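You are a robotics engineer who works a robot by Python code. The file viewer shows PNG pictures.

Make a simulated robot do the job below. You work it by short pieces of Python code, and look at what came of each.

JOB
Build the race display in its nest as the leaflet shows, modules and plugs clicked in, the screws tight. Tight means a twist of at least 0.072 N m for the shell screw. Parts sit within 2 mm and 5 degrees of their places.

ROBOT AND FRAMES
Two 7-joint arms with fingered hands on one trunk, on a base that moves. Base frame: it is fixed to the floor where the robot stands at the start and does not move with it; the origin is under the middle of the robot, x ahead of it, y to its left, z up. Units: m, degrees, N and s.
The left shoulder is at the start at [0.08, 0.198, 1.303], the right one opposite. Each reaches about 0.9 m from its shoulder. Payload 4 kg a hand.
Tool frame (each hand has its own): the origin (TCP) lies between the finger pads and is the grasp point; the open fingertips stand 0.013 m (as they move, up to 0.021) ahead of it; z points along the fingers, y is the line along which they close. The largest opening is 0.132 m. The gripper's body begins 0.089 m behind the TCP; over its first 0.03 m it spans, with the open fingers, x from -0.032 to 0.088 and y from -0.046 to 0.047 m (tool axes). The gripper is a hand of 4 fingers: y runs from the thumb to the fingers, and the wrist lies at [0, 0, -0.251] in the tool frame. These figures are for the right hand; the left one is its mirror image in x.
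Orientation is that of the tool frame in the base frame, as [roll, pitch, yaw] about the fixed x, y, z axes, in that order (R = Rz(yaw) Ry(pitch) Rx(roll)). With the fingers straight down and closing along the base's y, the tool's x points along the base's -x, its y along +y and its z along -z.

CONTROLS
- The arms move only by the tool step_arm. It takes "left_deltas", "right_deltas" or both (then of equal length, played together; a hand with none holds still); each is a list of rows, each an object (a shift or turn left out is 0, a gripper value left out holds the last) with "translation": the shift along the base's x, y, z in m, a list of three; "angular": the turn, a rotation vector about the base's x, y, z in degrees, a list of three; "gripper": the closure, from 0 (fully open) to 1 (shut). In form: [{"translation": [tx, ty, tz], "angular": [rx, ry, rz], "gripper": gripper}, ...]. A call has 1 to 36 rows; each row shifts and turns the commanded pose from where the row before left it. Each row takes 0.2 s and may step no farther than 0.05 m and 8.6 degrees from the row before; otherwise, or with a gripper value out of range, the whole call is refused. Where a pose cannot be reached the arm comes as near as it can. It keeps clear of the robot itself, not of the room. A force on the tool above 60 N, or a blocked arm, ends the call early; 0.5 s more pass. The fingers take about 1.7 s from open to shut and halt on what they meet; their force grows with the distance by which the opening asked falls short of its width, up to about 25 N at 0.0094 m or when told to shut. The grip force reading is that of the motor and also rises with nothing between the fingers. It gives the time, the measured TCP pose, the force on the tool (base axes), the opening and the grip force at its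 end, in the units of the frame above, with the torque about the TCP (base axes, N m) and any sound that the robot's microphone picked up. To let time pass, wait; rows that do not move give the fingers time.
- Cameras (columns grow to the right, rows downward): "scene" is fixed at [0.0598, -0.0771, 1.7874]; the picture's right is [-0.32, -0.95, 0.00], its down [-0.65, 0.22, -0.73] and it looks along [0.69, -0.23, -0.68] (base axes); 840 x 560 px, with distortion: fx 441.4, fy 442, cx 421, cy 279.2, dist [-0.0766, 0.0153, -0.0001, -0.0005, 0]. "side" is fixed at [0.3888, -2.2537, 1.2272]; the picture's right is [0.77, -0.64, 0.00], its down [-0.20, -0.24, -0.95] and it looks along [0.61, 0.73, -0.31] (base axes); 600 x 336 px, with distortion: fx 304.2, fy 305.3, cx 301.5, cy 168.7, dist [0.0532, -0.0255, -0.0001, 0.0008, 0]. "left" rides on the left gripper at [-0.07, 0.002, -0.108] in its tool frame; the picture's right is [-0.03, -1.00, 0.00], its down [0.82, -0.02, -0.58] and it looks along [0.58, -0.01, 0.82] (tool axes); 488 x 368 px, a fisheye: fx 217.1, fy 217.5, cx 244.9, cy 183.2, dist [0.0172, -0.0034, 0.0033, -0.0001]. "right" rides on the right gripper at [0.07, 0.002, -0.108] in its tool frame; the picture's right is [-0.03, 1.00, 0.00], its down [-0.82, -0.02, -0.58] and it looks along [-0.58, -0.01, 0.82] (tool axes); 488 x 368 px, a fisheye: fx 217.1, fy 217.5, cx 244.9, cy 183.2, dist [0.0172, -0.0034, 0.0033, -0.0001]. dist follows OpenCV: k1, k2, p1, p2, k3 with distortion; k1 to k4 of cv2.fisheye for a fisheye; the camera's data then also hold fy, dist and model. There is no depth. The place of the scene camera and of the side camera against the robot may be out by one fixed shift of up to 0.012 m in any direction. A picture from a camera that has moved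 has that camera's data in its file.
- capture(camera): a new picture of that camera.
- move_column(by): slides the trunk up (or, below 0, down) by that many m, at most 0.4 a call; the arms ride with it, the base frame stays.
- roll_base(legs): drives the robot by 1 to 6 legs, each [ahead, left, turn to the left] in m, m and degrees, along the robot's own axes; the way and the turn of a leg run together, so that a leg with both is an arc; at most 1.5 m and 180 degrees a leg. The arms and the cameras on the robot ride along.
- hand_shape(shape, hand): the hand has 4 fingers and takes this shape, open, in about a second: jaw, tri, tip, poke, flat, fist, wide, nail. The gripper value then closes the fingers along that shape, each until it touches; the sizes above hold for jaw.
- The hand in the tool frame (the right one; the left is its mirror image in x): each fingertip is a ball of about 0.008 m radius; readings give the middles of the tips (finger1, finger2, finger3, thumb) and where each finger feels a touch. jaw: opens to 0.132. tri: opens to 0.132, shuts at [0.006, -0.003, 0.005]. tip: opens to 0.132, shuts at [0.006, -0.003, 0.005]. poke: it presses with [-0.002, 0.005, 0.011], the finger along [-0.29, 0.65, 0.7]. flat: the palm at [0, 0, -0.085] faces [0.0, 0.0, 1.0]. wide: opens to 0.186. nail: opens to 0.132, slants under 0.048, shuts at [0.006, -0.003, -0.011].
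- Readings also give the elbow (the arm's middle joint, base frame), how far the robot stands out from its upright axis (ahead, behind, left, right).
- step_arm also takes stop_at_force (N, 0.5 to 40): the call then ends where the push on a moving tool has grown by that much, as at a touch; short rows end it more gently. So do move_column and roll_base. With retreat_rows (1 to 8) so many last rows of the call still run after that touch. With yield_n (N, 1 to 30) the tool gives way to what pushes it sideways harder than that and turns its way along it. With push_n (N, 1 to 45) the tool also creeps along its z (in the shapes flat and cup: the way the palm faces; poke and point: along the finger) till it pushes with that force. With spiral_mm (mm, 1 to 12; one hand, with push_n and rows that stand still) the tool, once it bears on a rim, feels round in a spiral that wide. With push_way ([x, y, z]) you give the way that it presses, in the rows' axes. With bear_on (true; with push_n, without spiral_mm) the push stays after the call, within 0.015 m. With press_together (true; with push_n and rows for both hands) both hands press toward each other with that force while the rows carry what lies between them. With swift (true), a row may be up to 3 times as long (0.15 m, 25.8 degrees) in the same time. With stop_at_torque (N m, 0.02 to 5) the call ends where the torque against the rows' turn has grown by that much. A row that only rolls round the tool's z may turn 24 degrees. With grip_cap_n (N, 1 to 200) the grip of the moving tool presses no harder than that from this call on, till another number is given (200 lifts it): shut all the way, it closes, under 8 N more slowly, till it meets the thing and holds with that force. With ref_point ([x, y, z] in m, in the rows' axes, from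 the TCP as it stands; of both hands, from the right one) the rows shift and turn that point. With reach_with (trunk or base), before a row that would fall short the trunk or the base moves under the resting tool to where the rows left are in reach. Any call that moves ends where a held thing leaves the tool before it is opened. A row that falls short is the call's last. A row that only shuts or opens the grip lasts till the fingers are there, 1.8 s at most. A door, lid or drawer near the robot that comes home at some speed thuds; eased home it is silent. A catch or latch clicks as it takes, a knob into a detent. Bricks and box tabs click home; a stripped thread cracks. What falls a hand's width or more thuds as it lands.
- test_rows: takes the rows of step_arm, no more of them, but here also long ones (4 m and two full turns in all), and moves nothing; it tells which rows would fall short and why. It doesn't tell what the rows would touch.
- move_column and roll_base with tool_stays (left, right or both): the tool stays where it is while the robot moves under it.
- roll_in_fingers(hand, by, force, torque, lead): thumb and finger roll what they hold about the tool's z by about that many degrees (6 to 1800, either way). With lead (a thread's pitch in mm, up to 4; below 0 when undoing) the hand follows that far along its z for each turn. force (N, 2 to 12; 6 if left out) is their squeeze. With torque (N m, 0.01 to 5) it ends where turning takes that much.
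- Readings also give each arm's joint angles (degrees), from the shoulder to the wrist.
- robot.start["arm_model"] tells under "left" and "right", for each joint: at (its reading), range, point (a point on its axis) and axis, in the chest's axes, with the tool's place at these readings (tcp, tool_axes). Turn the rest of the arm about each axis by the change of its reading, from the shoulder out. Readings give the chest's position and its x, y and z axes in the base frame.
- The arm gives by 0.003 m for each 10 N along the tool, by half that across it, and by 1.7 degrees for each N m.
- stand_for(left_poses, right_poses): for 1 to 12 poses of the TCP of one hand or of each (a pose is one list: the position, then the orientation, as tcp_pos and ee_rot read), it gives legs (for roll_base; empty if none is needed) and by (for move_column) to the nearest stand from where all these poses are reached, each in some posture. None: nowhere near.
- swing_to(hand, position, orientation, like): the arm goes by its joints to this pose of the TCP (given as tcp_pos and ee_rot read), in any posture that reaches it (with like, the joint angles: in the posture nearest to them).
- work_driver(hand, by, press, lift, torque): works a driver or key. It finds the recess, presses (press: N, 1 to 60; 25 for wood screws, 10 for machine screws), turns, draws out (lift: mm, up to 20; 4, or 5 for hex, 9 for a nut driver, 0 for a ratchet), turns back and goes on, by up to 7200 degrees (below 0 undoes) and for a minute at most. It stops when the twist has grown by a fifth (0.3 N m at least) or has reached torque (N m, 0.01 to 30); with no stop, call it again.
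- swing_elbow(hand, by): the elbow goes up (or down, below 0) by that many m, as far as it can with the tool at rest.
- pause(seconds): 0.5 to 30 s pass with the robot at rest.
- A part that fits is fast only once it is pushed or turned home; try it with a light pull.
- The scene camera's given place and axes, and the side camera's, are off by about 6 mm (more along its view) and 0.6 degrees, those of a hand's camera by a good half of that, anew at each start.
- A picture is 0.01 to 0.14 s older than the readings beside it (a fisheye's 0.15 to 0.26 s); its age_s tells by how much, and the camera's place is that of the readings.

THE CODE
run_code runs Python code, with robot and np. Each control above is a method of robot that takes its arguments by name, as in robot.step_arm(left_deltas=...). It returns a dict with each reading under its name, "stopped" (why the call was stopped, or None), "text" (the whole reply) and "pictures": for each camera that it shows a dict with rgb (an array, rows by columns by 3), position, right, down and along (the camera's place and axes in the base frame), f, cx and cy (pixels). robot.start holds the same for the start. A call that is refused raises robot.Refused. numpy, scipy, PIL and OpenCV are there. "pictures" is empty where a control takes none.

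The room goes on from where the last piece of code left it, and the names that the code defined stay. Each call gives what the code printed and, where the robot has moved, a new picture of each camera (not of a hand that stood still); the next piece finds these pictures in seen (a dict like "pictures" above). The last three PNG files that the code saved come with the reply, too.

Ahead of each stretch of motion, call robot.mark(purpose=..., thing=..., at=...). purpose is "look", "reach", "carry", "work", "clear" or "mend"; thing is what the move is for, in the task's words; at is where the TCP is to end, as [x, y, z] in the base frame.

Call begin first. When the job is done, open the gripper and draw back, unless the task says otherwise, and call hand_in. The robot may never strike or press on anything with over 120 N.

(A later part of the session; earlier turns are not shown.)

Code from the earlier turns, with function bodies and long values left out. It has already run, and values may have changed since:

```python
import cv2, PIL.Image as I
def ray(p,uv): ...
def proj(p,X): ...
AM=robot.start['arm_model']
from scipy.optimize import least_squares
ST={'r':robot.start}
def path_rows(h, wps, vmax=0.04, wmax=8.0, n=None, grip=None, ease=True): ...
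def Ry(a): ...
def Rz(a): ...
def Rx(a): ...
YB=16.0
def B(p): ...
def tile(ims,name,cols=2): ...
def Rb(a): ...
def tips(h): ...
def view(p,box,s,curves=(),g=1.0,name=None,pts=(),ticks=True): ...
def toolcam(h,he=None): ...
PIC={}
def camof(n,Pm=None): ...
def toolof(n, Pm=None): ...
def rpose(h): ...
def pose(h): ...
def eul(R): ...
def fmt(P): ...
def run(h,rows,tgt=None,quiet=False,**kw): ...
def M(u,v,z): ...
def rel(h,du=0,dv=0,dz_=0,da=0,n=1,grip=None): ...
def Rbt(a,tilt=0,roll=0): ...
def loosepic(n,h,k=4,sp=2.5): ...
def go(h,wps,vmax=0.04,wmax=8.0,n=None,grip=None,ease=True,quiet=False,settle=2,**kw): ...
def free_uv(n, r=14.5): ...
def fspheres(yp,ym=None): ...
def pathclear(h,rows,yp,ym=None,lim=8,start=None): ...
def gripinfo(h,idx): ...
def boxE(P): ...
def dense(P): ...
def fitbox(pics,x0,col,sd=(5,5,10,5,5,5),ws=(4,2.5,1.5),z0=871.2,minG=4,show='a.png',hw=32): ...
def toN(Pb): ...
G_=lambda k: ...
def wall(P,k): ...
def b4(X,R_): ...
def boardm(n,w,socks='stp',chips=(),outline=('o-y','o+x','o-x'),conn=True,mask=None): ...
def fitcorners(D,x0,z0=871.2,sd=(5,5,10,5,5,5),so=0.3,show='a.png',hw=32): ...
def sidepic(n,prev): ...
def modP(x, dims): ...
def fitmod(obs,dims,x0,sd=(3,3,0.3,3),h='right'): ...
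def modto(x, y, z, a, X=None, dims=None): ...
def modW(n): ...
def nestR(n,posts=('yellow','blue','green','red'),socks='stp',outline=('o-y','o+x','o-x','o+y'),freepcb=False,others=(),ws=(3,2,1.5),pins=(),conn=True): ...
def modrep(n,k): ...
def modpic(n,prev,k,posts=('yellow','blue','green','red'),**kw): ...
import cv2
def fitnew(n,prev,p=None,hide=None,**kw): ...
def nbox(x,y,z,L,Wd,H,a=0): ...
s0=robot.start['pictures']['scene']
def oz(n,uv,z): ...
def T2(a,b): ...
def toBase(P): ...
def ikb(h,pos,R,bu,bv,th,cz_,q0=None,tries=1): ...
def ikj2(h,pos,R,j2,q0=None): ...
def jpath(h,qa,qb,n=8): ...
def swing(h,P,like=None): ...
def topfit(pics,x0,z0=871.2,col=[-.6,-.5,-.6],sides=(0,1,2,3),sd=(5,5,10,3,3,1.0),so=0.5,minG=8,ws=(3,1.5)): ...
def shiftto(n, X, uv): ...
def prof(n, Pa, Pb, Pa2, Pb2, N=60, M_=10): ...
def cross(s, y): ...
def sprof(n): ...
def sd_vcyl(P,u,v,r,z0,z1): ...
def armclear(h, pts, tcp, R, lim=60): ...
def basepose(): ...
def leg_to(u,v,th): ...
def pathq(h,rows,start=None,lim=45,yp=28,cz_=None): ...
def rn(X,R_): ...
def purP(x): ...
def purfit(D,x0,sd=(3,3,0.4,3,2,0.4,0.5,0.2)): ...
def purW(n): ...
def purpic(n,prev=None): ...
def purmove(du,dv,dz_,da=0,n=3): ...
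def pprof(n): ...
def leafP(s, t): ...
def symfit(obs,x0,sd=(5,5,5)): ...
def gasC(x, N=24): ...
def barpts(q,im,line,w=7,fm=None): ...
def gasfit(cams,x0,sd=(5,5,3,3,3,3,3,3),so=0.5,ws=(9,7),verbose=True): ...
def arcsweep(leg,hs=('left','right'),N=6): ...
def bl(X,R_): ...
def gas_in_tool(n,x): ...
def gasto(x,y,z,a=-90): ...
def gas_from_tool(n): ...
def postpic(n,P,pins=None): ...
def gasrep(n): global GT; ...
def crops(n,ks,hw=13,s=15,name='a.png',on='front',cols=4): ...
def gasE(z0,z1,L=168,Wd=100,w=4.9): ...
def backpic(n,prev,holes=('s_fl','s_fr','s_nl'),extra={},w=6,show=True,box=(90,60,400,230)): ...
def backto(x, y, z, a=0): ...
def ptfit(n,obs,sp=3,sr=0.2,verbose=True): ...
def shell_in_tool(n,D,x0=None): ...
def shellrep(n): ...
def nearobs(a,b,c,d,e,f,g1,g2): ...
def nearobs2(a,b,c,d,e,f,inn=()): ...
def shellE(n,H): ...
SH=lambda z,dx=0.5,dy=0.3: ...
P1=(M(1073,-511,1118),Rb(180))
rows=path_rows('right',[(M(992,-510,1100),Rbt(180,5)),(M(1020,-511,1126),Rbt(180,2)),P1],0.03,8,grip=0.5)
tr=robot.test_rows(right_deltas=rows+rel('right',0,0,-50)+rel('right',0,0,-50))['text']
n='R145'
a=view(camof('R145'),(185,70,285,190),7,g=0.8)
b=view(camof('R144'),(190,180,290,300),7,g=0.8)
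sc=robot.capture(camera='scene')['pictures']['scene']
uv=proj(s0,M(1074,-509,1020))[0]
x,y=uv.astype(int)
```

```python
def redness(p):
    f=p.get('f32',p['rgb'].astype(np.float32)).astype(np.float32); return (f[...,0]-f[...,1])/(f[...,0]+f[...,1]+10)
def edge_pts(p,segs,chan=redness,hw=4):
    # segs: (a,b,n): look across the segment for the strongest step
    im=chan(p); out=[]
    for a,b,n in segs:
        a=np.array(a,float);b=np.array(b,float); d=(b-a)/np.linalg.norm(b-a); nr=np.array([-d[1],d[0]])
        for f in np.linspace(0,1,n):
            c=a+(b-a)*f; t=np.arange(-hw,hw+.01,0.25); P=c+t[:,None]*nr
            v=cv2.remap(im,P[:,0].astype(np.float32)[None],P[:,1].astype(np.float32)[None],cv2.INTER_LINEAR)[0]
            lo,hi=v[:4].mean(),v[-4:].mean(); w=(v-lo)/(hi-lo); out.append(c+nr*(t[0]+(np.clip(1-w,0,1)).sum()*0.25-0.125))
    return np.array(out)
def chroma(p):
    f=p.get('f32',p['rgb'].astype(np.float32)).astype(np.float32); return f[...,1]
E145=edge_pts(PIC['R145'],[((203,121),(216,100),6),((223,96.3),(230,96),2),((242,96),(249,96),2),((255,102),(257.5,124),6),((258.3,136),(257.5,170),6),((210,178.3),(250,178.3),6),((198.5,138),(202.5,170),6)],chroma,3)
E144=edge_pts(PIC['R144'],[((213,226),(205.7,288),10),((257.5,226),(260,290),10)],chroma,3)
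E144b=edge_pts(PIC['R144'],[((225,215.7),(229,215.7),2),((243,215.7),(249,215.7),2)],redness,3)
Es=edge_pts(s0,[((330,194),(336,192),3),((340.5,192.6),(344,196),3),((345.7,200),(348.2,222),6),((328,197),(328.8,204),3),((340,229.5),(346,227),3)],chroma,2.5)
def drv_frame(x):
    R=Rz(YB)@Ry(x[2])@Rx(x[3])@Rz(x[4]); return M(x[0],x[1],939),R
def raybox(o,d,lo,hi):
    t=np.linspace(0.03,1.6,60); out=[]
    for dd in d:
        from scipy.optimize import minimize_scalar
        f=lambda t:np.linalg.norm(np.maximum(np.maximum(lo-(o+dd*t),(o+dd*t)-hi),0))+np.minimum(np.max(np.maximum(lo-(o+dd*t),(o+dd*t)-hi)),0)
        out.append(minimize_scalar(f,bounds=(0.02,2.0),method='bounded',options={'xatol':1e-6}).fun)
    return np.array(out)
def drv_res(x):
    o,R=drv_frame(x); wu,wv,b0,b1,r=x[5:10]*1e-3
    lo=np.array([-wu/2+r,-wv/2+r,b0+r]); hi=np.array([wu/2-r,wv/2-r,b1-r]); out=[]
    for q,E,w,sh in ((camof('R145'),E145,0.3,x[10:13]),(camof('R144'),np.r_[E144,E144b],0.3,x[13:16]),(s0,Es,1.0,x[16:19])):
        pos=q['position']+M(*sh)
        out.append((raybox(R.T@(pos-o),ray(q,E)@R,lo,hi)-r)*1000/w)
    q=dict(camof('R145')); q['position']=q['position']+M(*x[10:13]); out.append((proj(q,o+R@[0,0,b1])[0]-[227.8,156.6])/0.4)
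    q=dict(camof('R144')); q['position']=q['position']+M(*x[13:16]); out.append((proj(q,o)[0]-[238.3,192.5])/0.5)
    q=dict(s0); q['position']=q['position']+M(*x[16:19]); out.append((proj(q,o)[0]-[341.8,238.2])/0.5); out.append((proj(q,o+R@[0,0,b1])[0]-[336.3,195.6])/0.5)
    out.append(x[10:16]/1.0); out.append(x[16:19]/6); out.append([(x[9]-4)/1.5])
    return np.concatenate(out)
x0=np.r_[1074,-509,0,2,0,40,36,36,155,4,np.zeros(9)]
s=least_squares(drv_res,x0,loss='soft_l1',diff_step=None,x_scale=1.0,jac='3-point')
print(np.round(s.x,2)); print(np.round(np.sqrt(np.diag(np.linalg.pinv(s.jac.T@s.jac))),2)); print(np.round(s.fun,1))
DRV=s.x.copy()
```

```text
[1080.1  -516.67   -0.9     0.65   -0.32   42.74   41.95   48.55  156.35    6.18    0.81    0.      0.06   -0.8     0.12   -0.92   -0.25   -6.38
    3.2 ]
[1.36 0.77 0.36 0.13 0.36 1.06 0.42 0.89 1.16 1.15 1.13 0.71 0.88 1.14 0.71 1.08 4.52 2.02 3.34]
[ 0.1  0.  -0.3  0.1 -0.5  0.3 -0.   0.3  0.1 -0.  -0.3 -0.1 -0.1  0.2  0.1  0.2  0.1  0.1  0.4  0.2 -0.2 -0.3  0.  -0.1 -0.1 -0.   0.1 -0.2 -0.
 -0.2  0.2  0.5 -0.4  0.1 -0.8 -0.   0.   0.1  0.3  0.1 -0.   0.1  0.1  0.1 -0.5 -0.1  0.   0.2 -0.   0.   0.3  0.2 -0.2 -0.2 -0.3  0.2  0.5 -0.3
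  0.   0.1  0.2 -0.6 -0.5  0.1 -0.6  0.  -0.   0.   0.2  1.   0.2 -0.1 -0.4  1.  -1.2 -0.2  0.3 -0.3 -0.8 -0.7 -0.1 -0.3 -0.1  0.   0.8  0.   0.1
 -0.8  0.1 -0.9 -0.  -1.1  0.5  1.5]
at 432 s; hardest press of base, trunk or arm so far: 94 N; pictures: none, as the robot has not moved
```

```python
for y in (27,29,41):
    S=fspheres(y); S=S[(S[:,0]==-18)&(S[:,1]>0)]; print(y,np.round(np.c_[S[:,1]-S[:,3],S[:,2]],0).tolist())
o,Rdv=drv_frame(DRV); print(np.round(B(o+Rdv@[0,0,0.15635])*1000,1))
# pad extent on the +v face in the start scene picture
q=dict(s0); q['position']=q['position']+M(*DRV[16:19])
for uv in ((329.3,205),(332.6,208.5),(332,222),(335,225.5)):
    d=Rdv.T@ray(q,np.array([uv]))[0]; p=Rdv.T@(q['position']-o); t=(0.021-p[1])/d[1]; print(uv,np.round((p+d*t)*1000,1))
print(ST['r']['text'])
```

```text
27 [[19.0, 5.0], [21.0, 3.0], [22.0, 0.0], [24.0, -2.0], [25.0, -4.0], [27.0, -7.0], [29.0, -9.0], [30.0, -11.0], [30.0, -13.0], [31.0, -16.0], [32.0, -20.0], [33.0, -23.0], [34.0, -26.0], [35.0, -30.0], [36.0, -33.0], [37.0, -36.0], [38.0, -40.0], [37.0, -43.0]]
29 [[21.0, 5.0], [23.0, 3.0], [24.0, 0.0], [26.0, -2.0], [27.0, -5.0], [29.0, -7.0], [30.0, -9.0], [32.0, -12.0], [32.0, -14.0], [33.0, -17.0], [34.0, -20.0], [34.0, -23.0], [35.0, -27.0], [36.0, -30.0], [37.0, -33.0], [38.0, -37.0], [39.0, -40.0], [38.0, -43.0]]
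41 [[33.0, 5.0], [34.0, 2.0], [35.0, -0.0], [36.0, -3.0], [37.0, -6.0], [38.0, -8.0], [39.0, -11.0], [40.0, -13.0], [40.0, -16.0], [40.0, -19.0], [40.0, -22.0], [41.0, -25.0], [41.0, -29.0], [42.0, -32.0], [42.0, -35.0], [42.0, -38.0], [43.0, -42.0], [41.0, -44.0]]
[1077.6 -518.5 1095.3]
(329.3, 205) [ 11.1  21.  125.3]
(332.6, 208.5) [-11.   21.  125.7]
(332, 222) [ 9.1 21.  64.9]
(335, 225.5) [-11.3  21.   64.4]
time: 431.5
left_tcp_pos: [0.7677, 0.142, 0.9616]
left_ee_rot: [179.6, -10.3, -74.1]
left_contact_force: [-0.6, -0.2, 0.9]
left_mean force: [-0.01, -0.05, 0.31]
left_wrist_torque: [0.05, -0.01, 0.0]
left_opening: 0.1312
left_grip_force: 0.0
left_shape: jaw
left_fingertips: [[-0.0187, 0.0736, 0.0051], [0.0178, 0.0741, 0.0062], [0.017, -0.0744, 0.0055], [-0.0182, -0.074, 0.0044]]
left_joint angles: [6.5, -6.4, 51.4, 62.6, 132.3, 145.0, -76.1]
left_elbow: [0.5115, -0.002, 1.1533]
right_tcp_pos: [1.1713, -0.1935, 1.1162]
right_ee_rot: [-179.8, 0.1, -163.8]
right_contact_force: [-0.2, 0.7, 0.1]
right_mean force: [0.25, 0.11, 0.0]
right_wrist_torque: [0.0, -0.04, -0.02]
right_opening: 0.0658
right_grip_force: 0.0
right_shape: jaw
right_fingertips: [[0.0183, 0.041, 0.005], [-0.0183, 0.041, 0.0053], [-0.0176, -0.0411, 0.0051], [0.0179, -0.0417, 0.0043]]
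right_joint angles: [9.2, 45.6, 33.7, 30.4, 125.0, 141.1, 40.9]
right_elbow: [0.8918, -0.3033, 1.2977]
right joints allow a turn about the tool's z of: [140.0, -220.0]
trunk travel left (down, up): [-0.821, 0.019]
robot x, y, heading: [0.4429, -0.2881, 31.1]
stands out: [0.727, 0.275, 0.318, 0.367]
chest position: [0.451, -0.2855, 1.4123]
chest axes: [[0.856, 0.5169, -0.003], [-0.5169, 0.856, 0.0002], [0.0027, 0.0014, 1.0]]
hardest press of base, trunk or arm so far: 94 N
stops so far: 5
at 432 s; hardest press of base, trunk or arm so far: 94 N; pictures: none, as the robot has not moved
```

```python
bu,bv,th=basepose(); print(bu,bv,th)
for a in (90,180,270):
    for z in (1013,1075):
        print(a,z,ikb('right',M(1078,-518,z),Rb(a),bu+8,bv,th,1412,tries=3)[:2])
for st in ((262,-415,0),(300,-410,-8),(346,-399,-20)):
    print('stand',st)
    for a in (180,270):
        q=[9.2,45.6,33.7,30.4,125,141,40]
        for P in ((795,-672,1020),(675,-672,1020),(675,-672,1070),(740,-376,1050),(813,-376,1050),(740,-235,1050),(813,-235,1050)):
            q,e,_=ikb('right',M(*P),Rb(a),st[0]+8,st[1],st[2],1412,q0=q,tries=1); print('  ',a,P,q,e)
print(AM['right']['range'])
```

```text
346.331682920204 -399.0192794911787 15.100000000000001
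90 1013 ([10, 50, 11, 37, 138, 122, 143], np.float64(0.0))
90 1075 ([10, 51, 15, 41, 128, 137, 133], np.float64(0.0))
180 1013 ([10, 49, 16, 33, 139, 120, 54], np.float64(0.0))
180 1075 ([10, 48, 25, 31, 132, 132, 47], np.float64(0.0))
270 1013 ([10, 48, 17, 32, 139, 120, -36], np.float64(0.0))
270 1075 ([10, 47, 29, 27, 133, 129, -42], np.float64(0.0))
stand (262, -415, 0)
   180 (795, -672, 1020) [8, -5, 70, 44, 126, 140, 29] 0.0
   180 (675, -672, 1020) [10, -38, 81, 70, 118, 150, 18] 0.0
   180 (675, -672, 1070) [10, -42, 95, 63, 110, 159, 10] 0.0
   180 (740, -376, 1050) [-31, -3, 75, 40, 123, 144, 64] 0.0
   180 (813, -376, 1050) [-27, 17, 59, 32, 128, 137, 65] 0.0
   180 (740, -235, 1050) [-44, 25, 49, 32, 129, 135, 83] 0.0
   180 (813, -235, 1050) [-39, 46, 27, 27, 136, 125, 85] 0.0
   270 (795, -672, 1020) [8, -6, 71, 44, 126, 140, -61] 0.0
   270 (675, -672, 1020) [10, -38, 81, 70, 118, 150, -72] 0.0
   270 (675, -672, 1070) [10, -42, 95, 63, 110, 159, -80] 0.0
   270 (740, -376, 1050) [-31, -3, 75, 40, 123, 144, -26] 0.0
   270 (813, -376, 1050) [-27, 17, 59, 32, 128, 137, -25] 0.0
   270 (740, -235, 1050) [-44, 25, 49, 32, 129, 135, -7] 0.0
   270 (813, -235, 1050) [-39, 46, 27, 27, 136, 125, -5] 0.0
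stand (300, -410, -8)
   180 (795, -672, 1020) [-1, -8, 72, 46, 125, 141, 28] 0.0
   180 (675, -672, 1020) [2, -40, 82, 72, 118, 150, 18] 0.0
   180 (675, -672, 1070) [2, -44, 95, 66, 109, 161, 9] 0.0
   180 (740, -376, 1050) [-40, -5, 76, 41, 122, 145, 64] 0.0
   180 (813, -376, 1050) [-36, 15, 60, 33, 128, 138, 65] 0.0
   180 (740, -235, 1050) [-53, 23, 50, 33, 129, 136, 84] 0.0
   180 (813, -235, 1050) [-48, 44, 30, 27, 136, 126, 86] 0.0
   270 (795, -672, 1020) [-1, -8, 72, 46, 125, 141, -62] 0.0
   270 (675, -672, 1020) [2, -40, 82, 72, 118, 150, -72] 0.0
   270 (675, -672, 1070) [2, -44, 95, 66, 109, 161, -81] 0.0
   270 (740, -376, 1050) [-40, -5, 76, 41, 122, 145, -26] 0.0
   270 (813, -376, 1050) [-36, 15, 60, 33, 128, 138, -25] 0.0
   270 (740, -235, 1050) [-53, 23, 50, 33, 129, 136, -6] 0.0
   270 (813, -235, 1050) [-48, 44, 30, 27, 136, 126, -4] 0.0
stand (346, -399, -20)
   180 (795, -672, 1020) [-12, -9, 72, 46, 125, 141, 27] 0.0
   180 (675, -672, 1020) [-9, -41, 82, 73, 118, 150, 17] 0.0
   180 (675, -672, 1070) [-9, -45, 95, 67, 109, 161, 8] 0.0
   180 (740, -376, 1050) [-52, -7, 76, 42, 122, 146, 63] 0.0
   180 (813, -376, 1050) [-47, 13, 61, 34, 127, 139, 64] 0.0
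   180 (740, -235, 1050) [-65, 22, 52, 34, 128, 138, 82] 0.0
   180 (813, -235, 1050) [-60, 42, 33, 27, 135, 127, 85] 0.0
   270 (795, -672, 1020) [-12, -9, 72, 46, 125, 141, -63] 0.0
   270 (675, -672, 1020) [-9, -41, 82, 73, 118, 150, -73] 0.0
   270 (675, -672, 1070) [-9, -45, 95, 67, 109, 161, -82] 0.0
   270 (740, -376, 1050) [-52, -7, 76, 42, 122, 146, -27] 0.0
   270 (813, -376, 1050) [-47, 13, 61, 34, 127, 139, -26] 0.0
   270 (740, -235, 1050) [-65, 22, 52, 34, 128, 138, -8] 0.0
   270 (813, -235, 1050) [-60, 42, 33, 27, 135, 127, -5] 0.0
[[-107.0, 107.0], [-66.0, 124.0], [-26.0, 95.0], [2.0, 147.0], [-164.0, 164.0], [-164.0, 164.0], [-172.0, 172.0]]
at 432 s; hardest press of base, trunk or arm so far: 94 N; pictures: none, as the robot has not moved
```

```python
o,Rdv=drv_frame(DRV)
Rg=Rdv@Rz(-YB)@Rb(270)
print(eul(Rg),np.round(B(Rg[:,2]),4))
ax=lambda z:o+Rdv@[0,0,(z-939)*1e-3]
Rm=Rdv@Rz(-YB)@Rb(196)
rows=path_rows('right',[(ax(1106),Rm),(ax(1040),Rg)],vmax=0.012,wmax=8.2)
print(len(rows)); print(robot.test_rows(right_deltas=rows)['text'][:400])
pathq('right',rows)
```

```text
[-90.31   0.66   0.9 ] [ 0.0157  0.0114 -0.9998]
12
every row is in reach
right fingertips at the last pose, as now bent (base frame): [[1.145, -0.227, 1.033], [1.135, -0.193, 1.033], [1.214, -0.171, 1.035], [1.224, -0.205, 1.034]]
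   0 [1074, -513, 1114] [10, 47, 32, 29, 127, 139, 38] 0.0
   3 [1078, -518, 1094] [10, 46, 32, 28, 132, 133, 17] 0.0
   6 [1078, -518, 1073] [10, 45, 31, 27, 135, 128, -4] 0.0
   9 [1078, -518, 1051] [10, 45, 29, 27, 137, 124, -26] 0.0
   11 [1079, -518, 1040] [10, 45, 28, 27, 139, 122, -37] 0.0
arm {} hand {'rdrv': (-16.7, 7, 0), 'ydrv': (24.2, 6, 0)}
at 432 s; hardest press of base, trunk or arm so far: 94 N; pictures: scene, side
```

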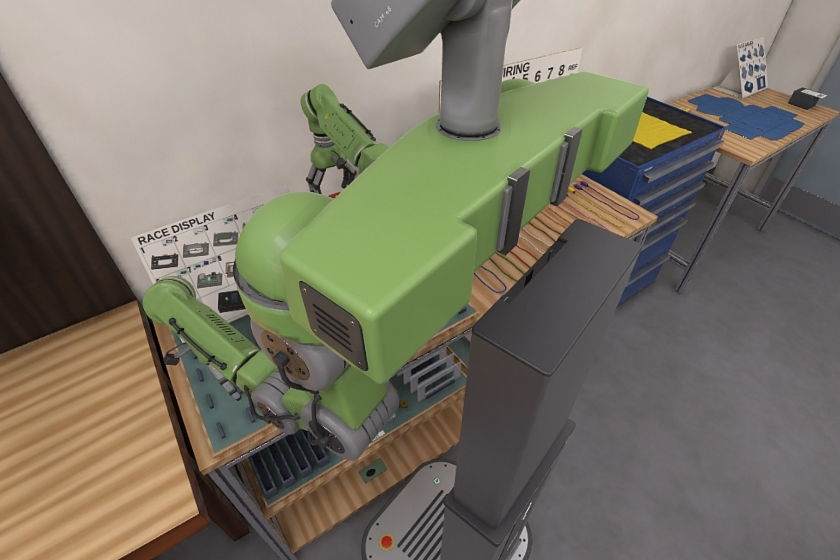

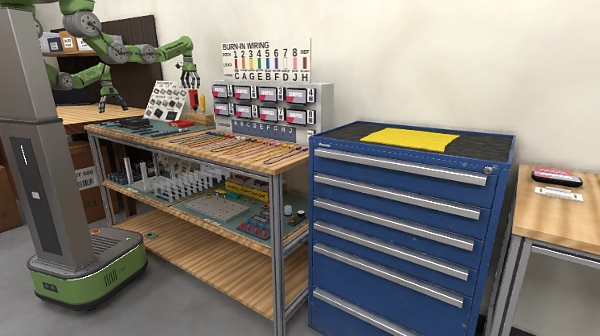

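```python
print(pathclear('right',rows,45,lim=45))
robot.mark(purpose='reach',thing='electric screwdriver',at=ax(1014).tolist())
r=go('right',[(ax(1106),Rm),(ax(1040),Rg)],vmax=0.012,wmax=8.2,grip=0.45)
loosepic('R146','right'); I.fromarray(cv2.resize(PIC['R146']['rgb'],None,fx=2,fy=2,interpolation=cv2.INTER_CUBIC)).save('a.png')
```

```text
{'rdrv': (-5.0, 11, 1), 'ydrv': (16.7, 5, 0)}
t=434.5 right cam [1078.  -516.3 1039.7] [-90.54   0.79   0.54] | read [1077.5 -516.7 1039.3] [-90.5   0.8   0.6] | aim [1078.5 -517.8 1040. ] [-90.31   0.66   0.9 ]
   F [1.1 0.2 1. ] T [0.02, 0.01, -0.05] open 0.0718 grip 0.0 q [10.3, 42.8, 33.1, 22.4, 139.5, 120.5, -35.9]
   > left_mean force: [-0.19, -0.14, -0.18]
   > right_mean force: [-0.01, -0.22, -0.39]
   > hardest press of base, trunk or arm so far: 94 N
at 435 s; hardest press of base, trunk or arm so far: 94 N; pictures: scene, right, side, a.png
```

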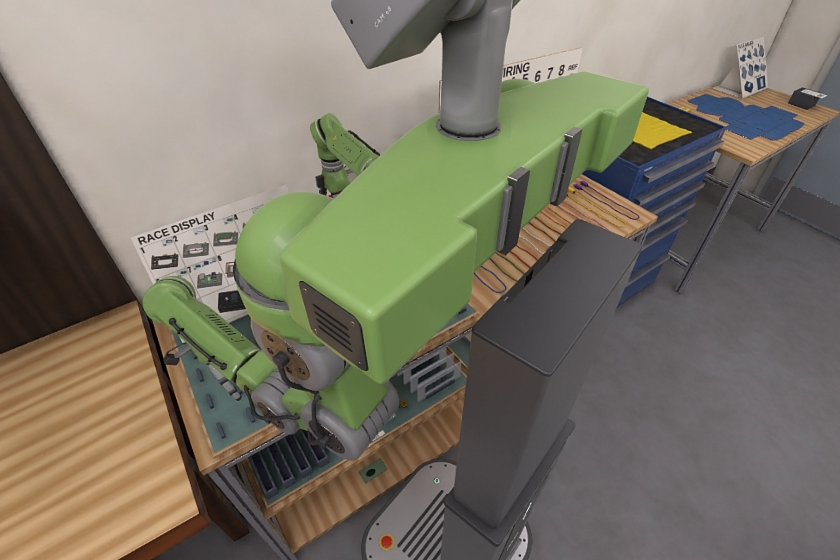

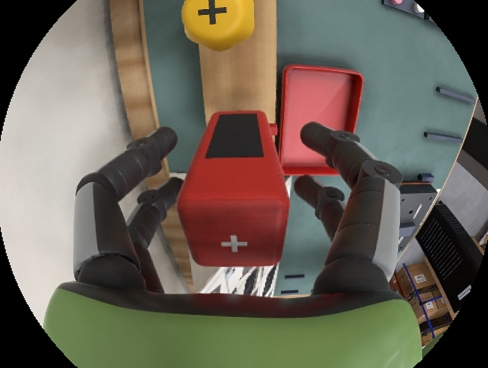

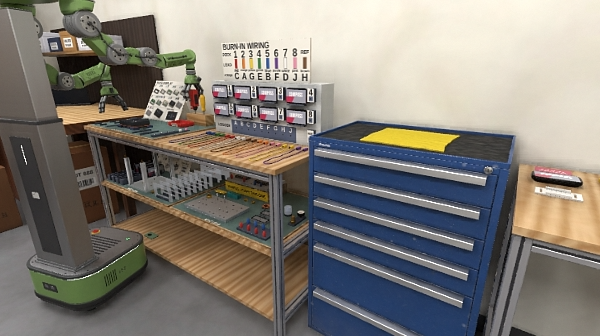

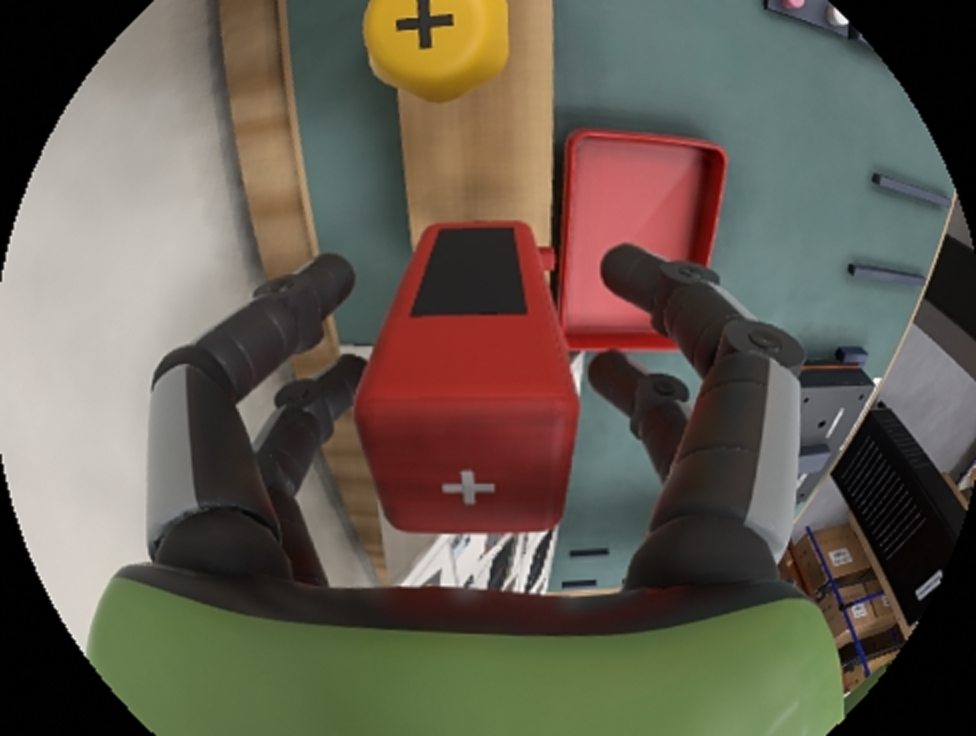

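```python
def boxpts(o,R,x=None):
    x=DRV if x is None else x; wu,wv,b0,b1,r=x[5:10]*1e-3; P=[]
    for sx in (-1,1):
        for sy in (-1,1):
            for z in np.linspace(b0+r,b1-r,15): P.append([sx*(wu/2-r*0.3),sy*(wv/2-r*0.3),z])
    P.append([0,0,b1]); P.append([0,0,0])
    for sx in (-1,1):
        for sy in (-1,1):
            for z in (0.0646,0.1255): P.append([sx*0.011,sy*wv/2,z])
    return o+np.array(P)@R.T
view(camof('R146'),(165,100,305,275),5,[boxpts(o,Rdv)],g=0.8,name='a.png')
```

```text
at 435 s; hardest press of base, trunk or arm so far: 94 N; pictures: a.png
```

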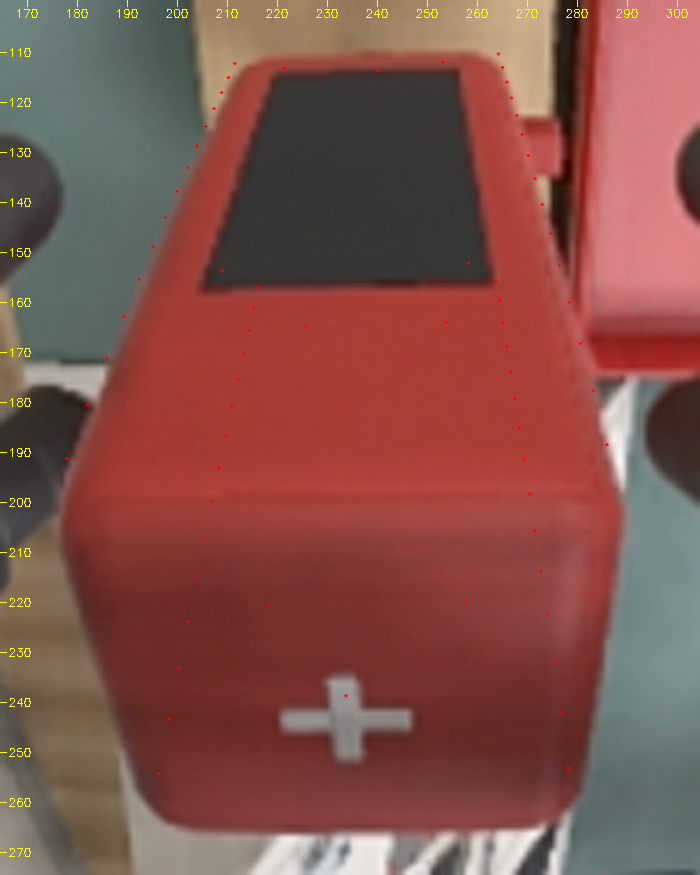

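```python
def rg(p):
    f=p.get('f32',p['rgb'].astype(np.float32)).astype(np.float32); return f[...,0]-f[...,1]
E146=edge_pts(PIC['R146'],[((222,110.7),(255,110),5),((204.5,131),(190,166),6),((271,136),(274,147),3),((180.5,220),(189.5,250),5),((205,266),(268,266),7),((287.5,216),(282,250),5),((286,187),(287,191),2)],rg,3)
def drv_res2(x):
    out=[drv_res(x[:19])]; o,R=drv_frame(x); wu,wv,b0,b1,r=x[5:10]*1e-3
    lo=np.array([-wu/2+r,-wv/2+r,b0+r]); hi=np.array([wu/2-r,wv/2-r,b1-r])
    q=dict(camof('R146')); q['position']=q['position']+M(*x[19:22])
    out.append((raybox(R.T@(q['position']-o),ray(q,E146)@R,lo,hi)-r)*1000/0.2)
    out.append((proj(q,o+R@[0,0,b1])[0]-[233.5,243.2])/0.6); out.append(x[19:22]/0.7)
    return np.concatenate(out)
s=least_squares(drv_res2,np.r_[DRV,0,0,0],loss='soft_l1',jac='3-point')
print(np.round(s.x,2)); print(np.round(np.sqrt(np.diag(np.linalg.pinv(s.jac.T@s.jac))),2)); print(np.round(s.fun,1))
DRV2=s.x.copy(); o,Rdv=drv_frame(DRV2); o=o-M(*DRV2[19:22])
p,R=toolof('R146'); print('top in tool',np.round(R.T@(o+Rdv@[0,0,DRV2[8]*1e-3]-p)*1000,1),'hole in tool',np.round(R.T@(o-p)*1000,1),'axis',np.round(np.degrees(R.T@Rdv[:,2]),2),'x',np.round(np.degrees(R.T@Rdv[:,0]),2))
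```

```text
[1079.59 -516.19   -0.88    0.57   -0.51   41.09   41.5    48.28  157.37    5.06    0.85    0.52    0.01    0.04    0.67   -2.12   -2.14   -5.17
    4.91   -0.35   -0.57    0.02]
[0.72 0.7  0.14 0.11 0.27 0.32 0.28 0.8  0.58 0.58 0.64 0.69 0.68 0.81 0.69 0.92 4.63 2.08 3.29 0.68 0.7  0.54]
[ 0.3  0.3 -0.1  0.2 -0.5  0.3  0.   0.4  0.3  0.3 -0.2 -0.1 -0.1  0.1 -0.  -0.1 -0.2 -0.2  0.2  0.1 -0.3 -0.3  0.4  0.2  0.2  0.2  0.3 -0.1 -0.3
 -0.5 -0.2  0.1 -0.8 -0.5 -0.8 -0.   0.1  0.1  0.4  0.2  0.2  0.3  0.3  0.4 -0.3  0.1  0.2  0.3  0.1  0.1  0.4  0.3 -0.2 -0.2 -0.3  0.1  0.5 -0.3
 -0.1 -0.1  0.  -0.9 -0.8 -0.2 -0.3  0.3  0.2  0.2  0.4  1.2  0.4  0.1 -0.2  0.4 -1.8 -0.9  0.5 -0.1 -1.1 -0.8  0.1 -0.  -0.1 -0.1  0.9  0.5  0.
  0.   0.7 -2.1 -0.4 -0.9  0.8  0.7  0.1  0.   0.5  0.4 -0.8 -0.3  0.  -0.1  0.1  0.4  0.3 -1.7 -0.3 -0.4 -0.6 -0.5  0.2 -0.5 -0.2 -0.3 -0.3 -0.1
 -0.5  0.6  1.1  0.1  0.4  0.2  0.1 -0.1 -0.4  0.3  0.5  1.  -0.8 -0.5 -0.8  0. ]
top in tool [  0.1  -0.1 -56.6] hole in tool [  0.6  -1.  100.7] axis [ -0.21   0.33 -57.29] x [ -0.04 -57.29  -0.33]
at 435 s; hardest press of base, trunk or arm so far: 94 N; pictures: none, as the robot has not moved
```

```python
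p,R=pose('right'); d=-Rdv[:,2]
tgt=p+d*0.0265+R@[0.0002,-0.0003,0]
r=go('right',[(tgt,R)],vmax=0.009,grip=0.55,stop_at_force=3,grip_cap_n=200)
print(r['stopped'])
loosepic('R147','right'); I.fromarray(cv2.resize(PIC['R147']['rgb'],None,fx=2,fy=2,interpolation=cv2.INTER_CUBIC)).save('a.png')
```

```text
t=436.2 right cam [1078.8 -517.5 1011.9] [-90.62   0.71   0.55] | read [1079.5 -515.9 1010.5] [-90.6   0.8   0.6] | aim [1078.7 -516.3 1013.2] [-90.54   0.79   0.54]
   F [0.5 0.2 0.6] T [0.0, -0.02, 0.02] open 0.0597 grip 0.2 q [10.3, 44.0, 27.9, 23.1, 142.3, 115.6, -33.0]
   > left_mean force: [-0.27, 0.11, 0.05]
   > right_mean force: [-0.02, 0.24, 0.09]
   > hardest press of base, trunk or arm so far: 94 N
None
at 436 s; hardest press of base, trunk or arm so far: 94 N; pictures: scene, right, side, a.png
```

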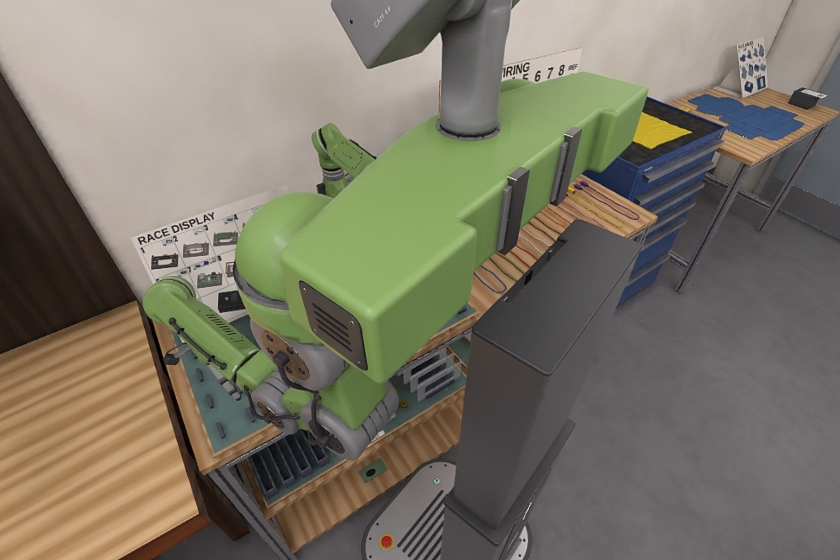

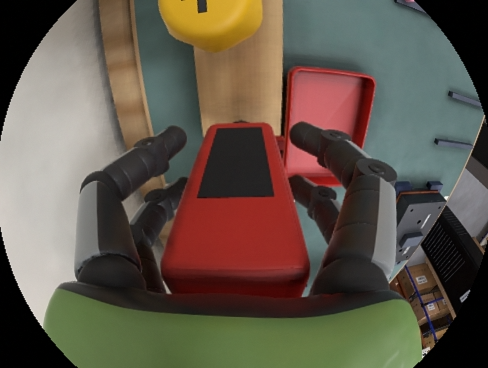

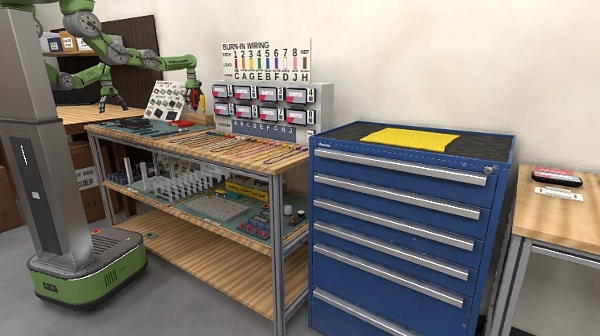

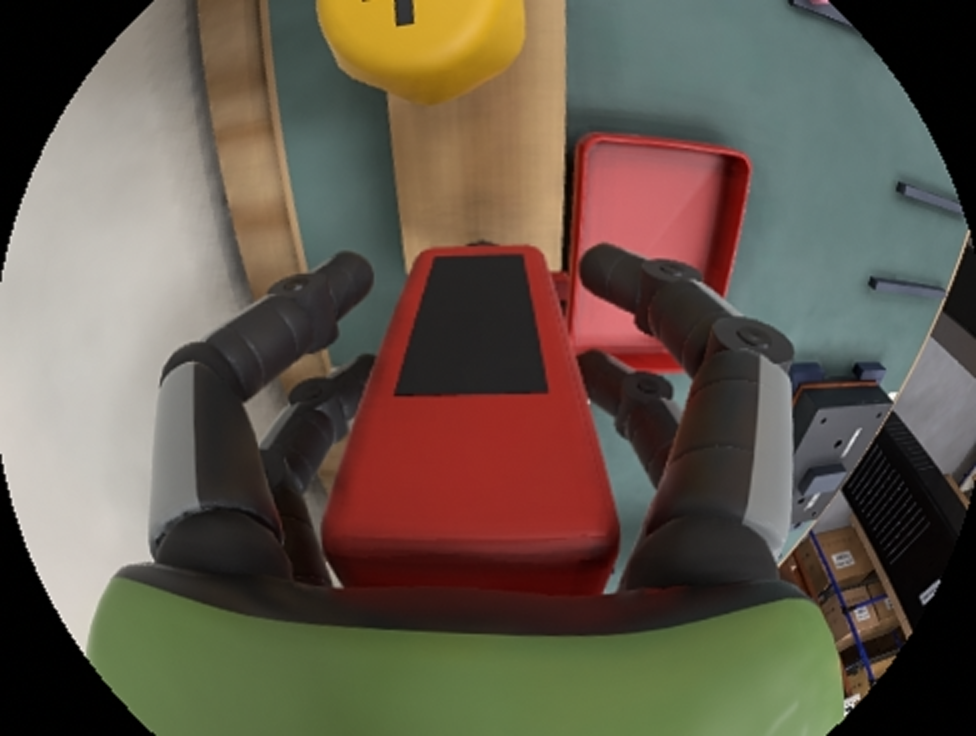

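```python
def drvfit(n,E,x0=None,verbose=True,extra=None):
    # driver in the tool frame: x = (x,y of the axis at tool z=0, z of top, tilt about y, tilt about x, yaw)
    q=toolcam(PIC[n]['hand']); wu,wv,b0,b1,r=DRV2[5:10]*1e-3; L=b1-b0
    def fr(x):
        R=Ry(x[3])@Rx(x[4])@Rz(x[5]); return np.array([x[0],x[1],0])*1e-3+R[:,2]*x[2]*1e-3,R
    lo=np.array([-wv/2+r,-wu/2+r,r]); hi=np.array([wv/2-r,wu/2-r,L-r])
    def f(x):
        o,R=fr(x); out=[(raybox(R.T@(q['position']-o),ray(q,E)@R,lo,hi)-r)*1000/0.2,(x-[0,0,-84,0,0,0])/[3,3,5,2,2,1]]
        if extra: out.append(extra(q,o,R))
        return np.concatenate(out)
    s=least_squares(f,np.array([0,0,-84,0,0,0.]) if x0 is None else x0,loss='soft_l1',jac='3-point')
    if verbose: print(np.round(s.x,2),'sd',np.round(np.sqrt(np.diag(np.linalg.pinv(s.jac.T@s.jac))),2),'res',np.round(s.fun,1))
    return s.x,fr(s.x)
view(camof('R147'),(150,110,320,300),5,g=0.8,name='a.png')
E147=edge_pts(PIC['R147'],[((218,123.3),(230,123),3),((252,122.7),(262,122.5),3),((203,139),(188,177),6),((180,201),(173,222),4),((290,190),(303,240),6)],rg,3)
x,(od,Rd_)=drvfit('R147',E147)
```

```text
[  0.31   0.89 -85.73  -0.17   0.45   0.19] sd [0.64 0.35 2.24 0.62 0.32 0.45] res [-0.  -0.2  0.2  0.3  0.2 -0.5 -0.  -0.1 -0.2 -0.1  0.4  0.4  0.  -0.  -0.2 -0.2  0.2 -0.2  0.   0.1 -0.  -0.1  0.1  0.3 -0.3 -0.1  0.2  0.2]
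at 436 s; hardest press of base, trunk or arm so far: 94 N; pictures: a.png
```

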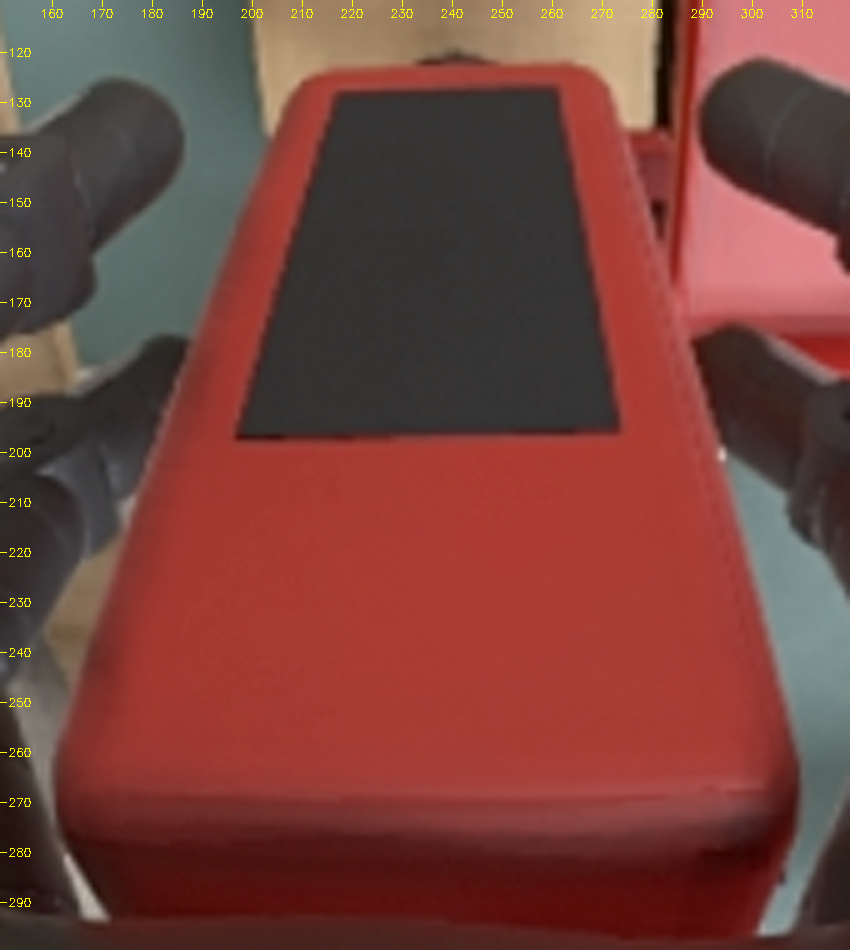

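```python
r=run('right',[dict(translation=[0,0,0],angular=[0,0,0],gripper=1.0)]+rel('right',n=2,grip=1.0),grip_cap_n=200)
print(np.round(tips('right')*1000,1)); gripinfo('right',range(4))
loosepic('R148','right'); view(camof('R148'),(150,110,320,300),5,g=0.8,name='a.png')
```

```text
t=438.0 right cam [1078.7 -517.4 1011.4] [-90.61   0.74   0.54] | read [1079.4 -515.8 1010. ] [-90.5   0.9   0.4]
   F [ 0.1  0.9 -0.4] T [0.01, 0.03, 0.02] open 0.0377 grip 17.8 q [10.3, 43.9, 27.9, 23.1, 142.3, 115.6, -33.0]
   > left_mean force: [0.04, -0.17, -0.02]
   > right_mean force: [-0.09, 0.38, -0.08]
   > right_touch: [[0.0186, 0.0211, 0.0053], [-0.0172, 0.0209, 0.0058], [-0.0178, -0.0203, 0.0061], [0.0193, -0.0218, 0.0055]]
   > hardest press of base, trunk or arm so far: 94 N
[[ 17.8  26.2   4.8]
 [-18.3  25.9   5.1]
 [-18.6 -26.1   4.7]
 [ 18.7 -25.8   4.2]]
  tip [17.8 26.2  4.8] touch [18.6 21.1  5.3] vec in bench [ 5.1 -0.8 -0.5]
  tip [-18.3  25.9   5.1] touch [-17.2  20.9   5.8] vec in bench [ 5.  -1.1 -0.7]
  tip [-18.6 -26.1   4.7] touch [-17.8 -20.3   6.1] vec in bench [-5.8 -0.7 -1.5]
  tip [ 18.7 -25.8   4.2] touch [ 19.3 -21.8   5.5] vec in bench [-4.  -0.5 -1.3]
at 438 s; hardest press of base, trunk or arm so far: 94 N; pictures: scene, right, side, a.png
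```

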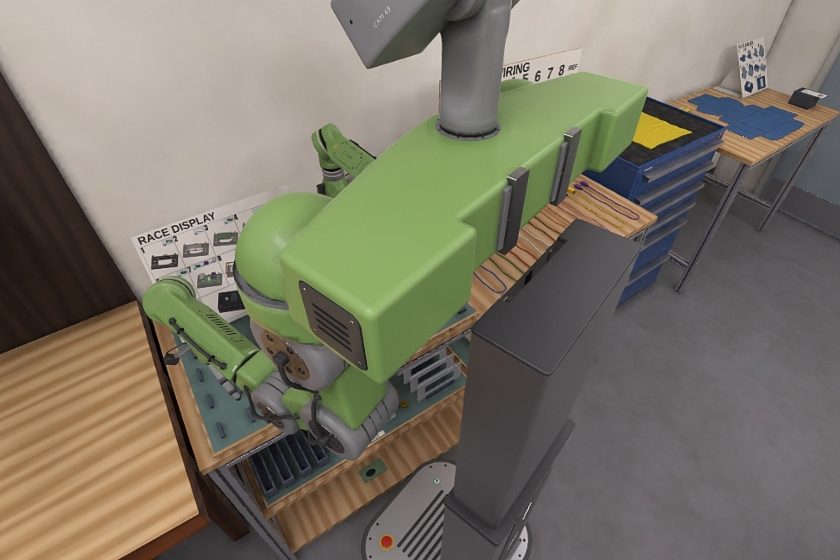

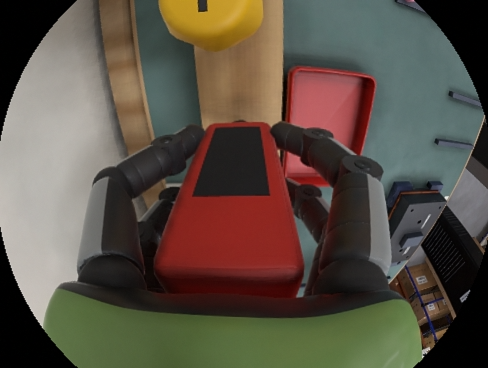

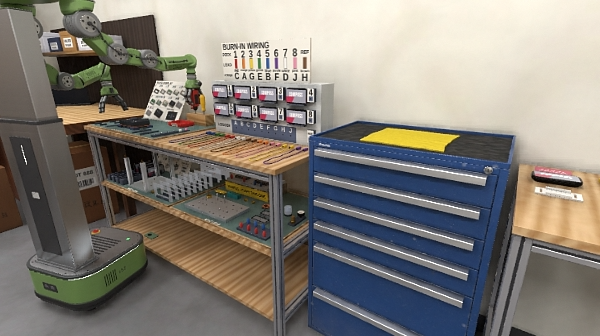

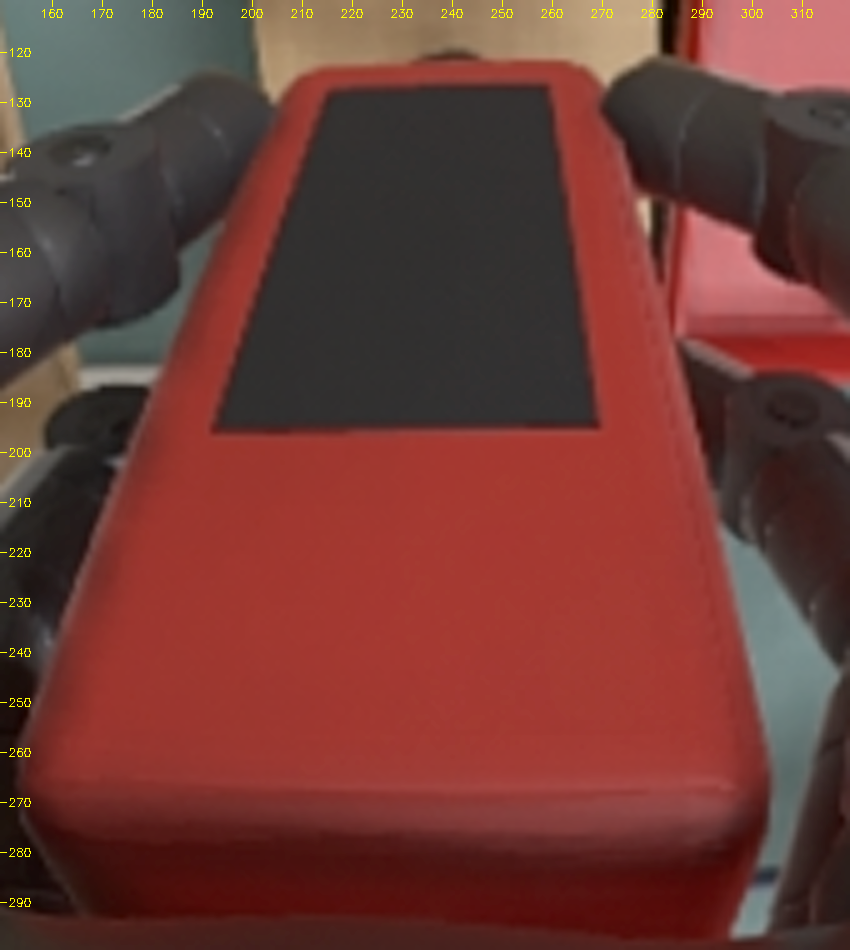

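```python
DRVHOME=pose('right'); DRVHOME_read=rpose('right')
p,R=pose('right')
robot.mark(purpose='carry',thing='electric screwdriver',at=(p+[0,0,0.07]).tolist())
r=go('right',[(p+[0,0,0.07],R)],vmax=0.014)
loosepic('R149','right'); view(camof('R149'),(190,60,290,160),8,g=0.8,name='a.png')
```

```text
t=440.1 right cam [1080.  -517.4 1082.5] [-90.5    0.69   0.45] | read [1078.1 -516.9 1081.6] [-90.5   0.9   0.4] | aim [1078.7 -517.4 1081.4] [-90.61   0.74   0.54]
   F [-0.1  0.  -3.3] T [-0.01, -0.02, -0.01] open 0.0375 grip 24.5 q [10.3, 44.0, 38.0, 21.5, 134.5, 128.8, -40.8]
   > left_mean force: [0.16, 0.16, -0.35]
   > right_mean force: [0.06, 0.07, -2.61]
   > right_touch: [[0.0189, 0.0206, 0.0054], [-0.0168, 0.0209, 0.0047], [-0.0177, -0.0211, 0.0046], [0.0191, -0.0208, 0.0058]]
   > hardest press of base, trunk or arm so far: 94 N
at 440 s; hardest press of base, trunk or arm so far: 94 N; pictures: scene, right, side, a.png
```

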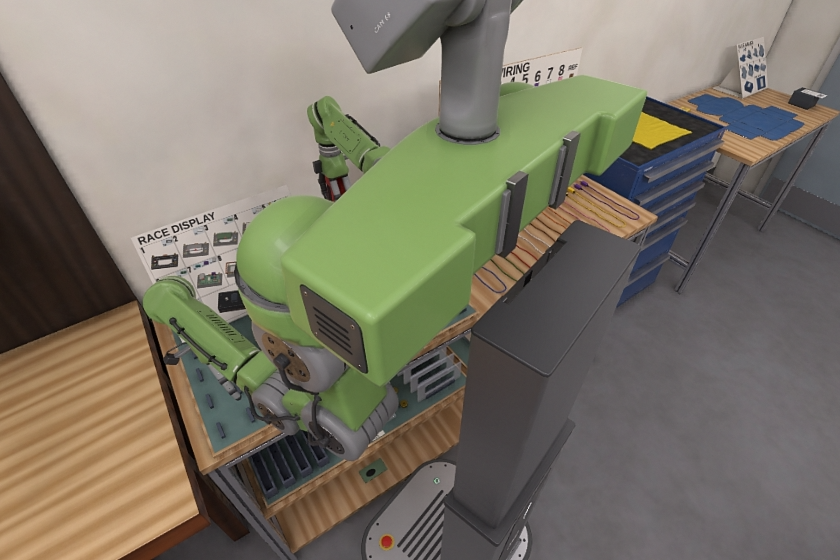

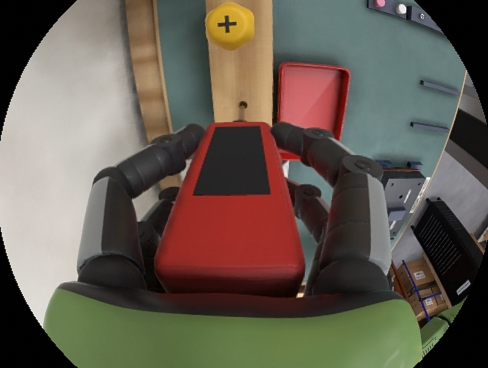

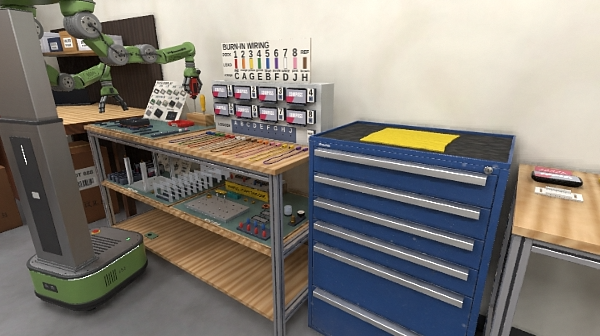

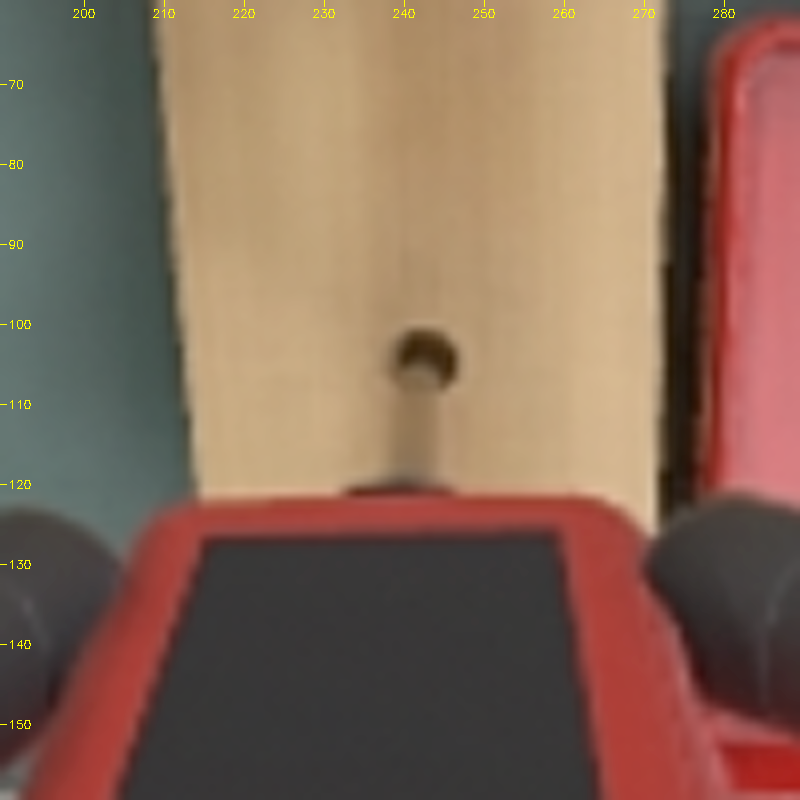

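```python
loosepic('L62','left',6); q=camof('L62'); uv=proj(q,M(1080,-517,945))[0]; print(uv); x,y=uv.astype(int)
a=view(q,(max(x-40,0),max(y-40,0),x+40,y+40),9,g=0.8)
sd=robot.capture(camera='side')['pictures']['side']; uv=proj(sd,M(1080,-517,945))[0]; x,y=uv.astype(int)
b=view(sd,(x-25,y-25,x+25,y+25),14,g=0.8)
tile([a,b],'a.png'); I.fromarray(cv2.resize(PIC['L62']['rgb'],None,fx=2,fy=2,interpolation=cv2.INTER_CUBIC)).save('b.png')
qt=toolcam('right')
for z in (120,130,135,140,145,150): print(z,np.round(proj(qt,np.array([0,0,z])*1e-3),1))
```

```text
[357.7467 299.9125]
120 [[241.5 109.9]]
130 [[241.7 107.5]]
135 [[241.7 106.3]]
140 [[241.8 105.2]]
145 [[241.9 104.1]]
150 [[241.9 103.1]]
at 440 s; hardest press of base, trunk or arm so far: 94 N; pictures: a.png, b.png
```

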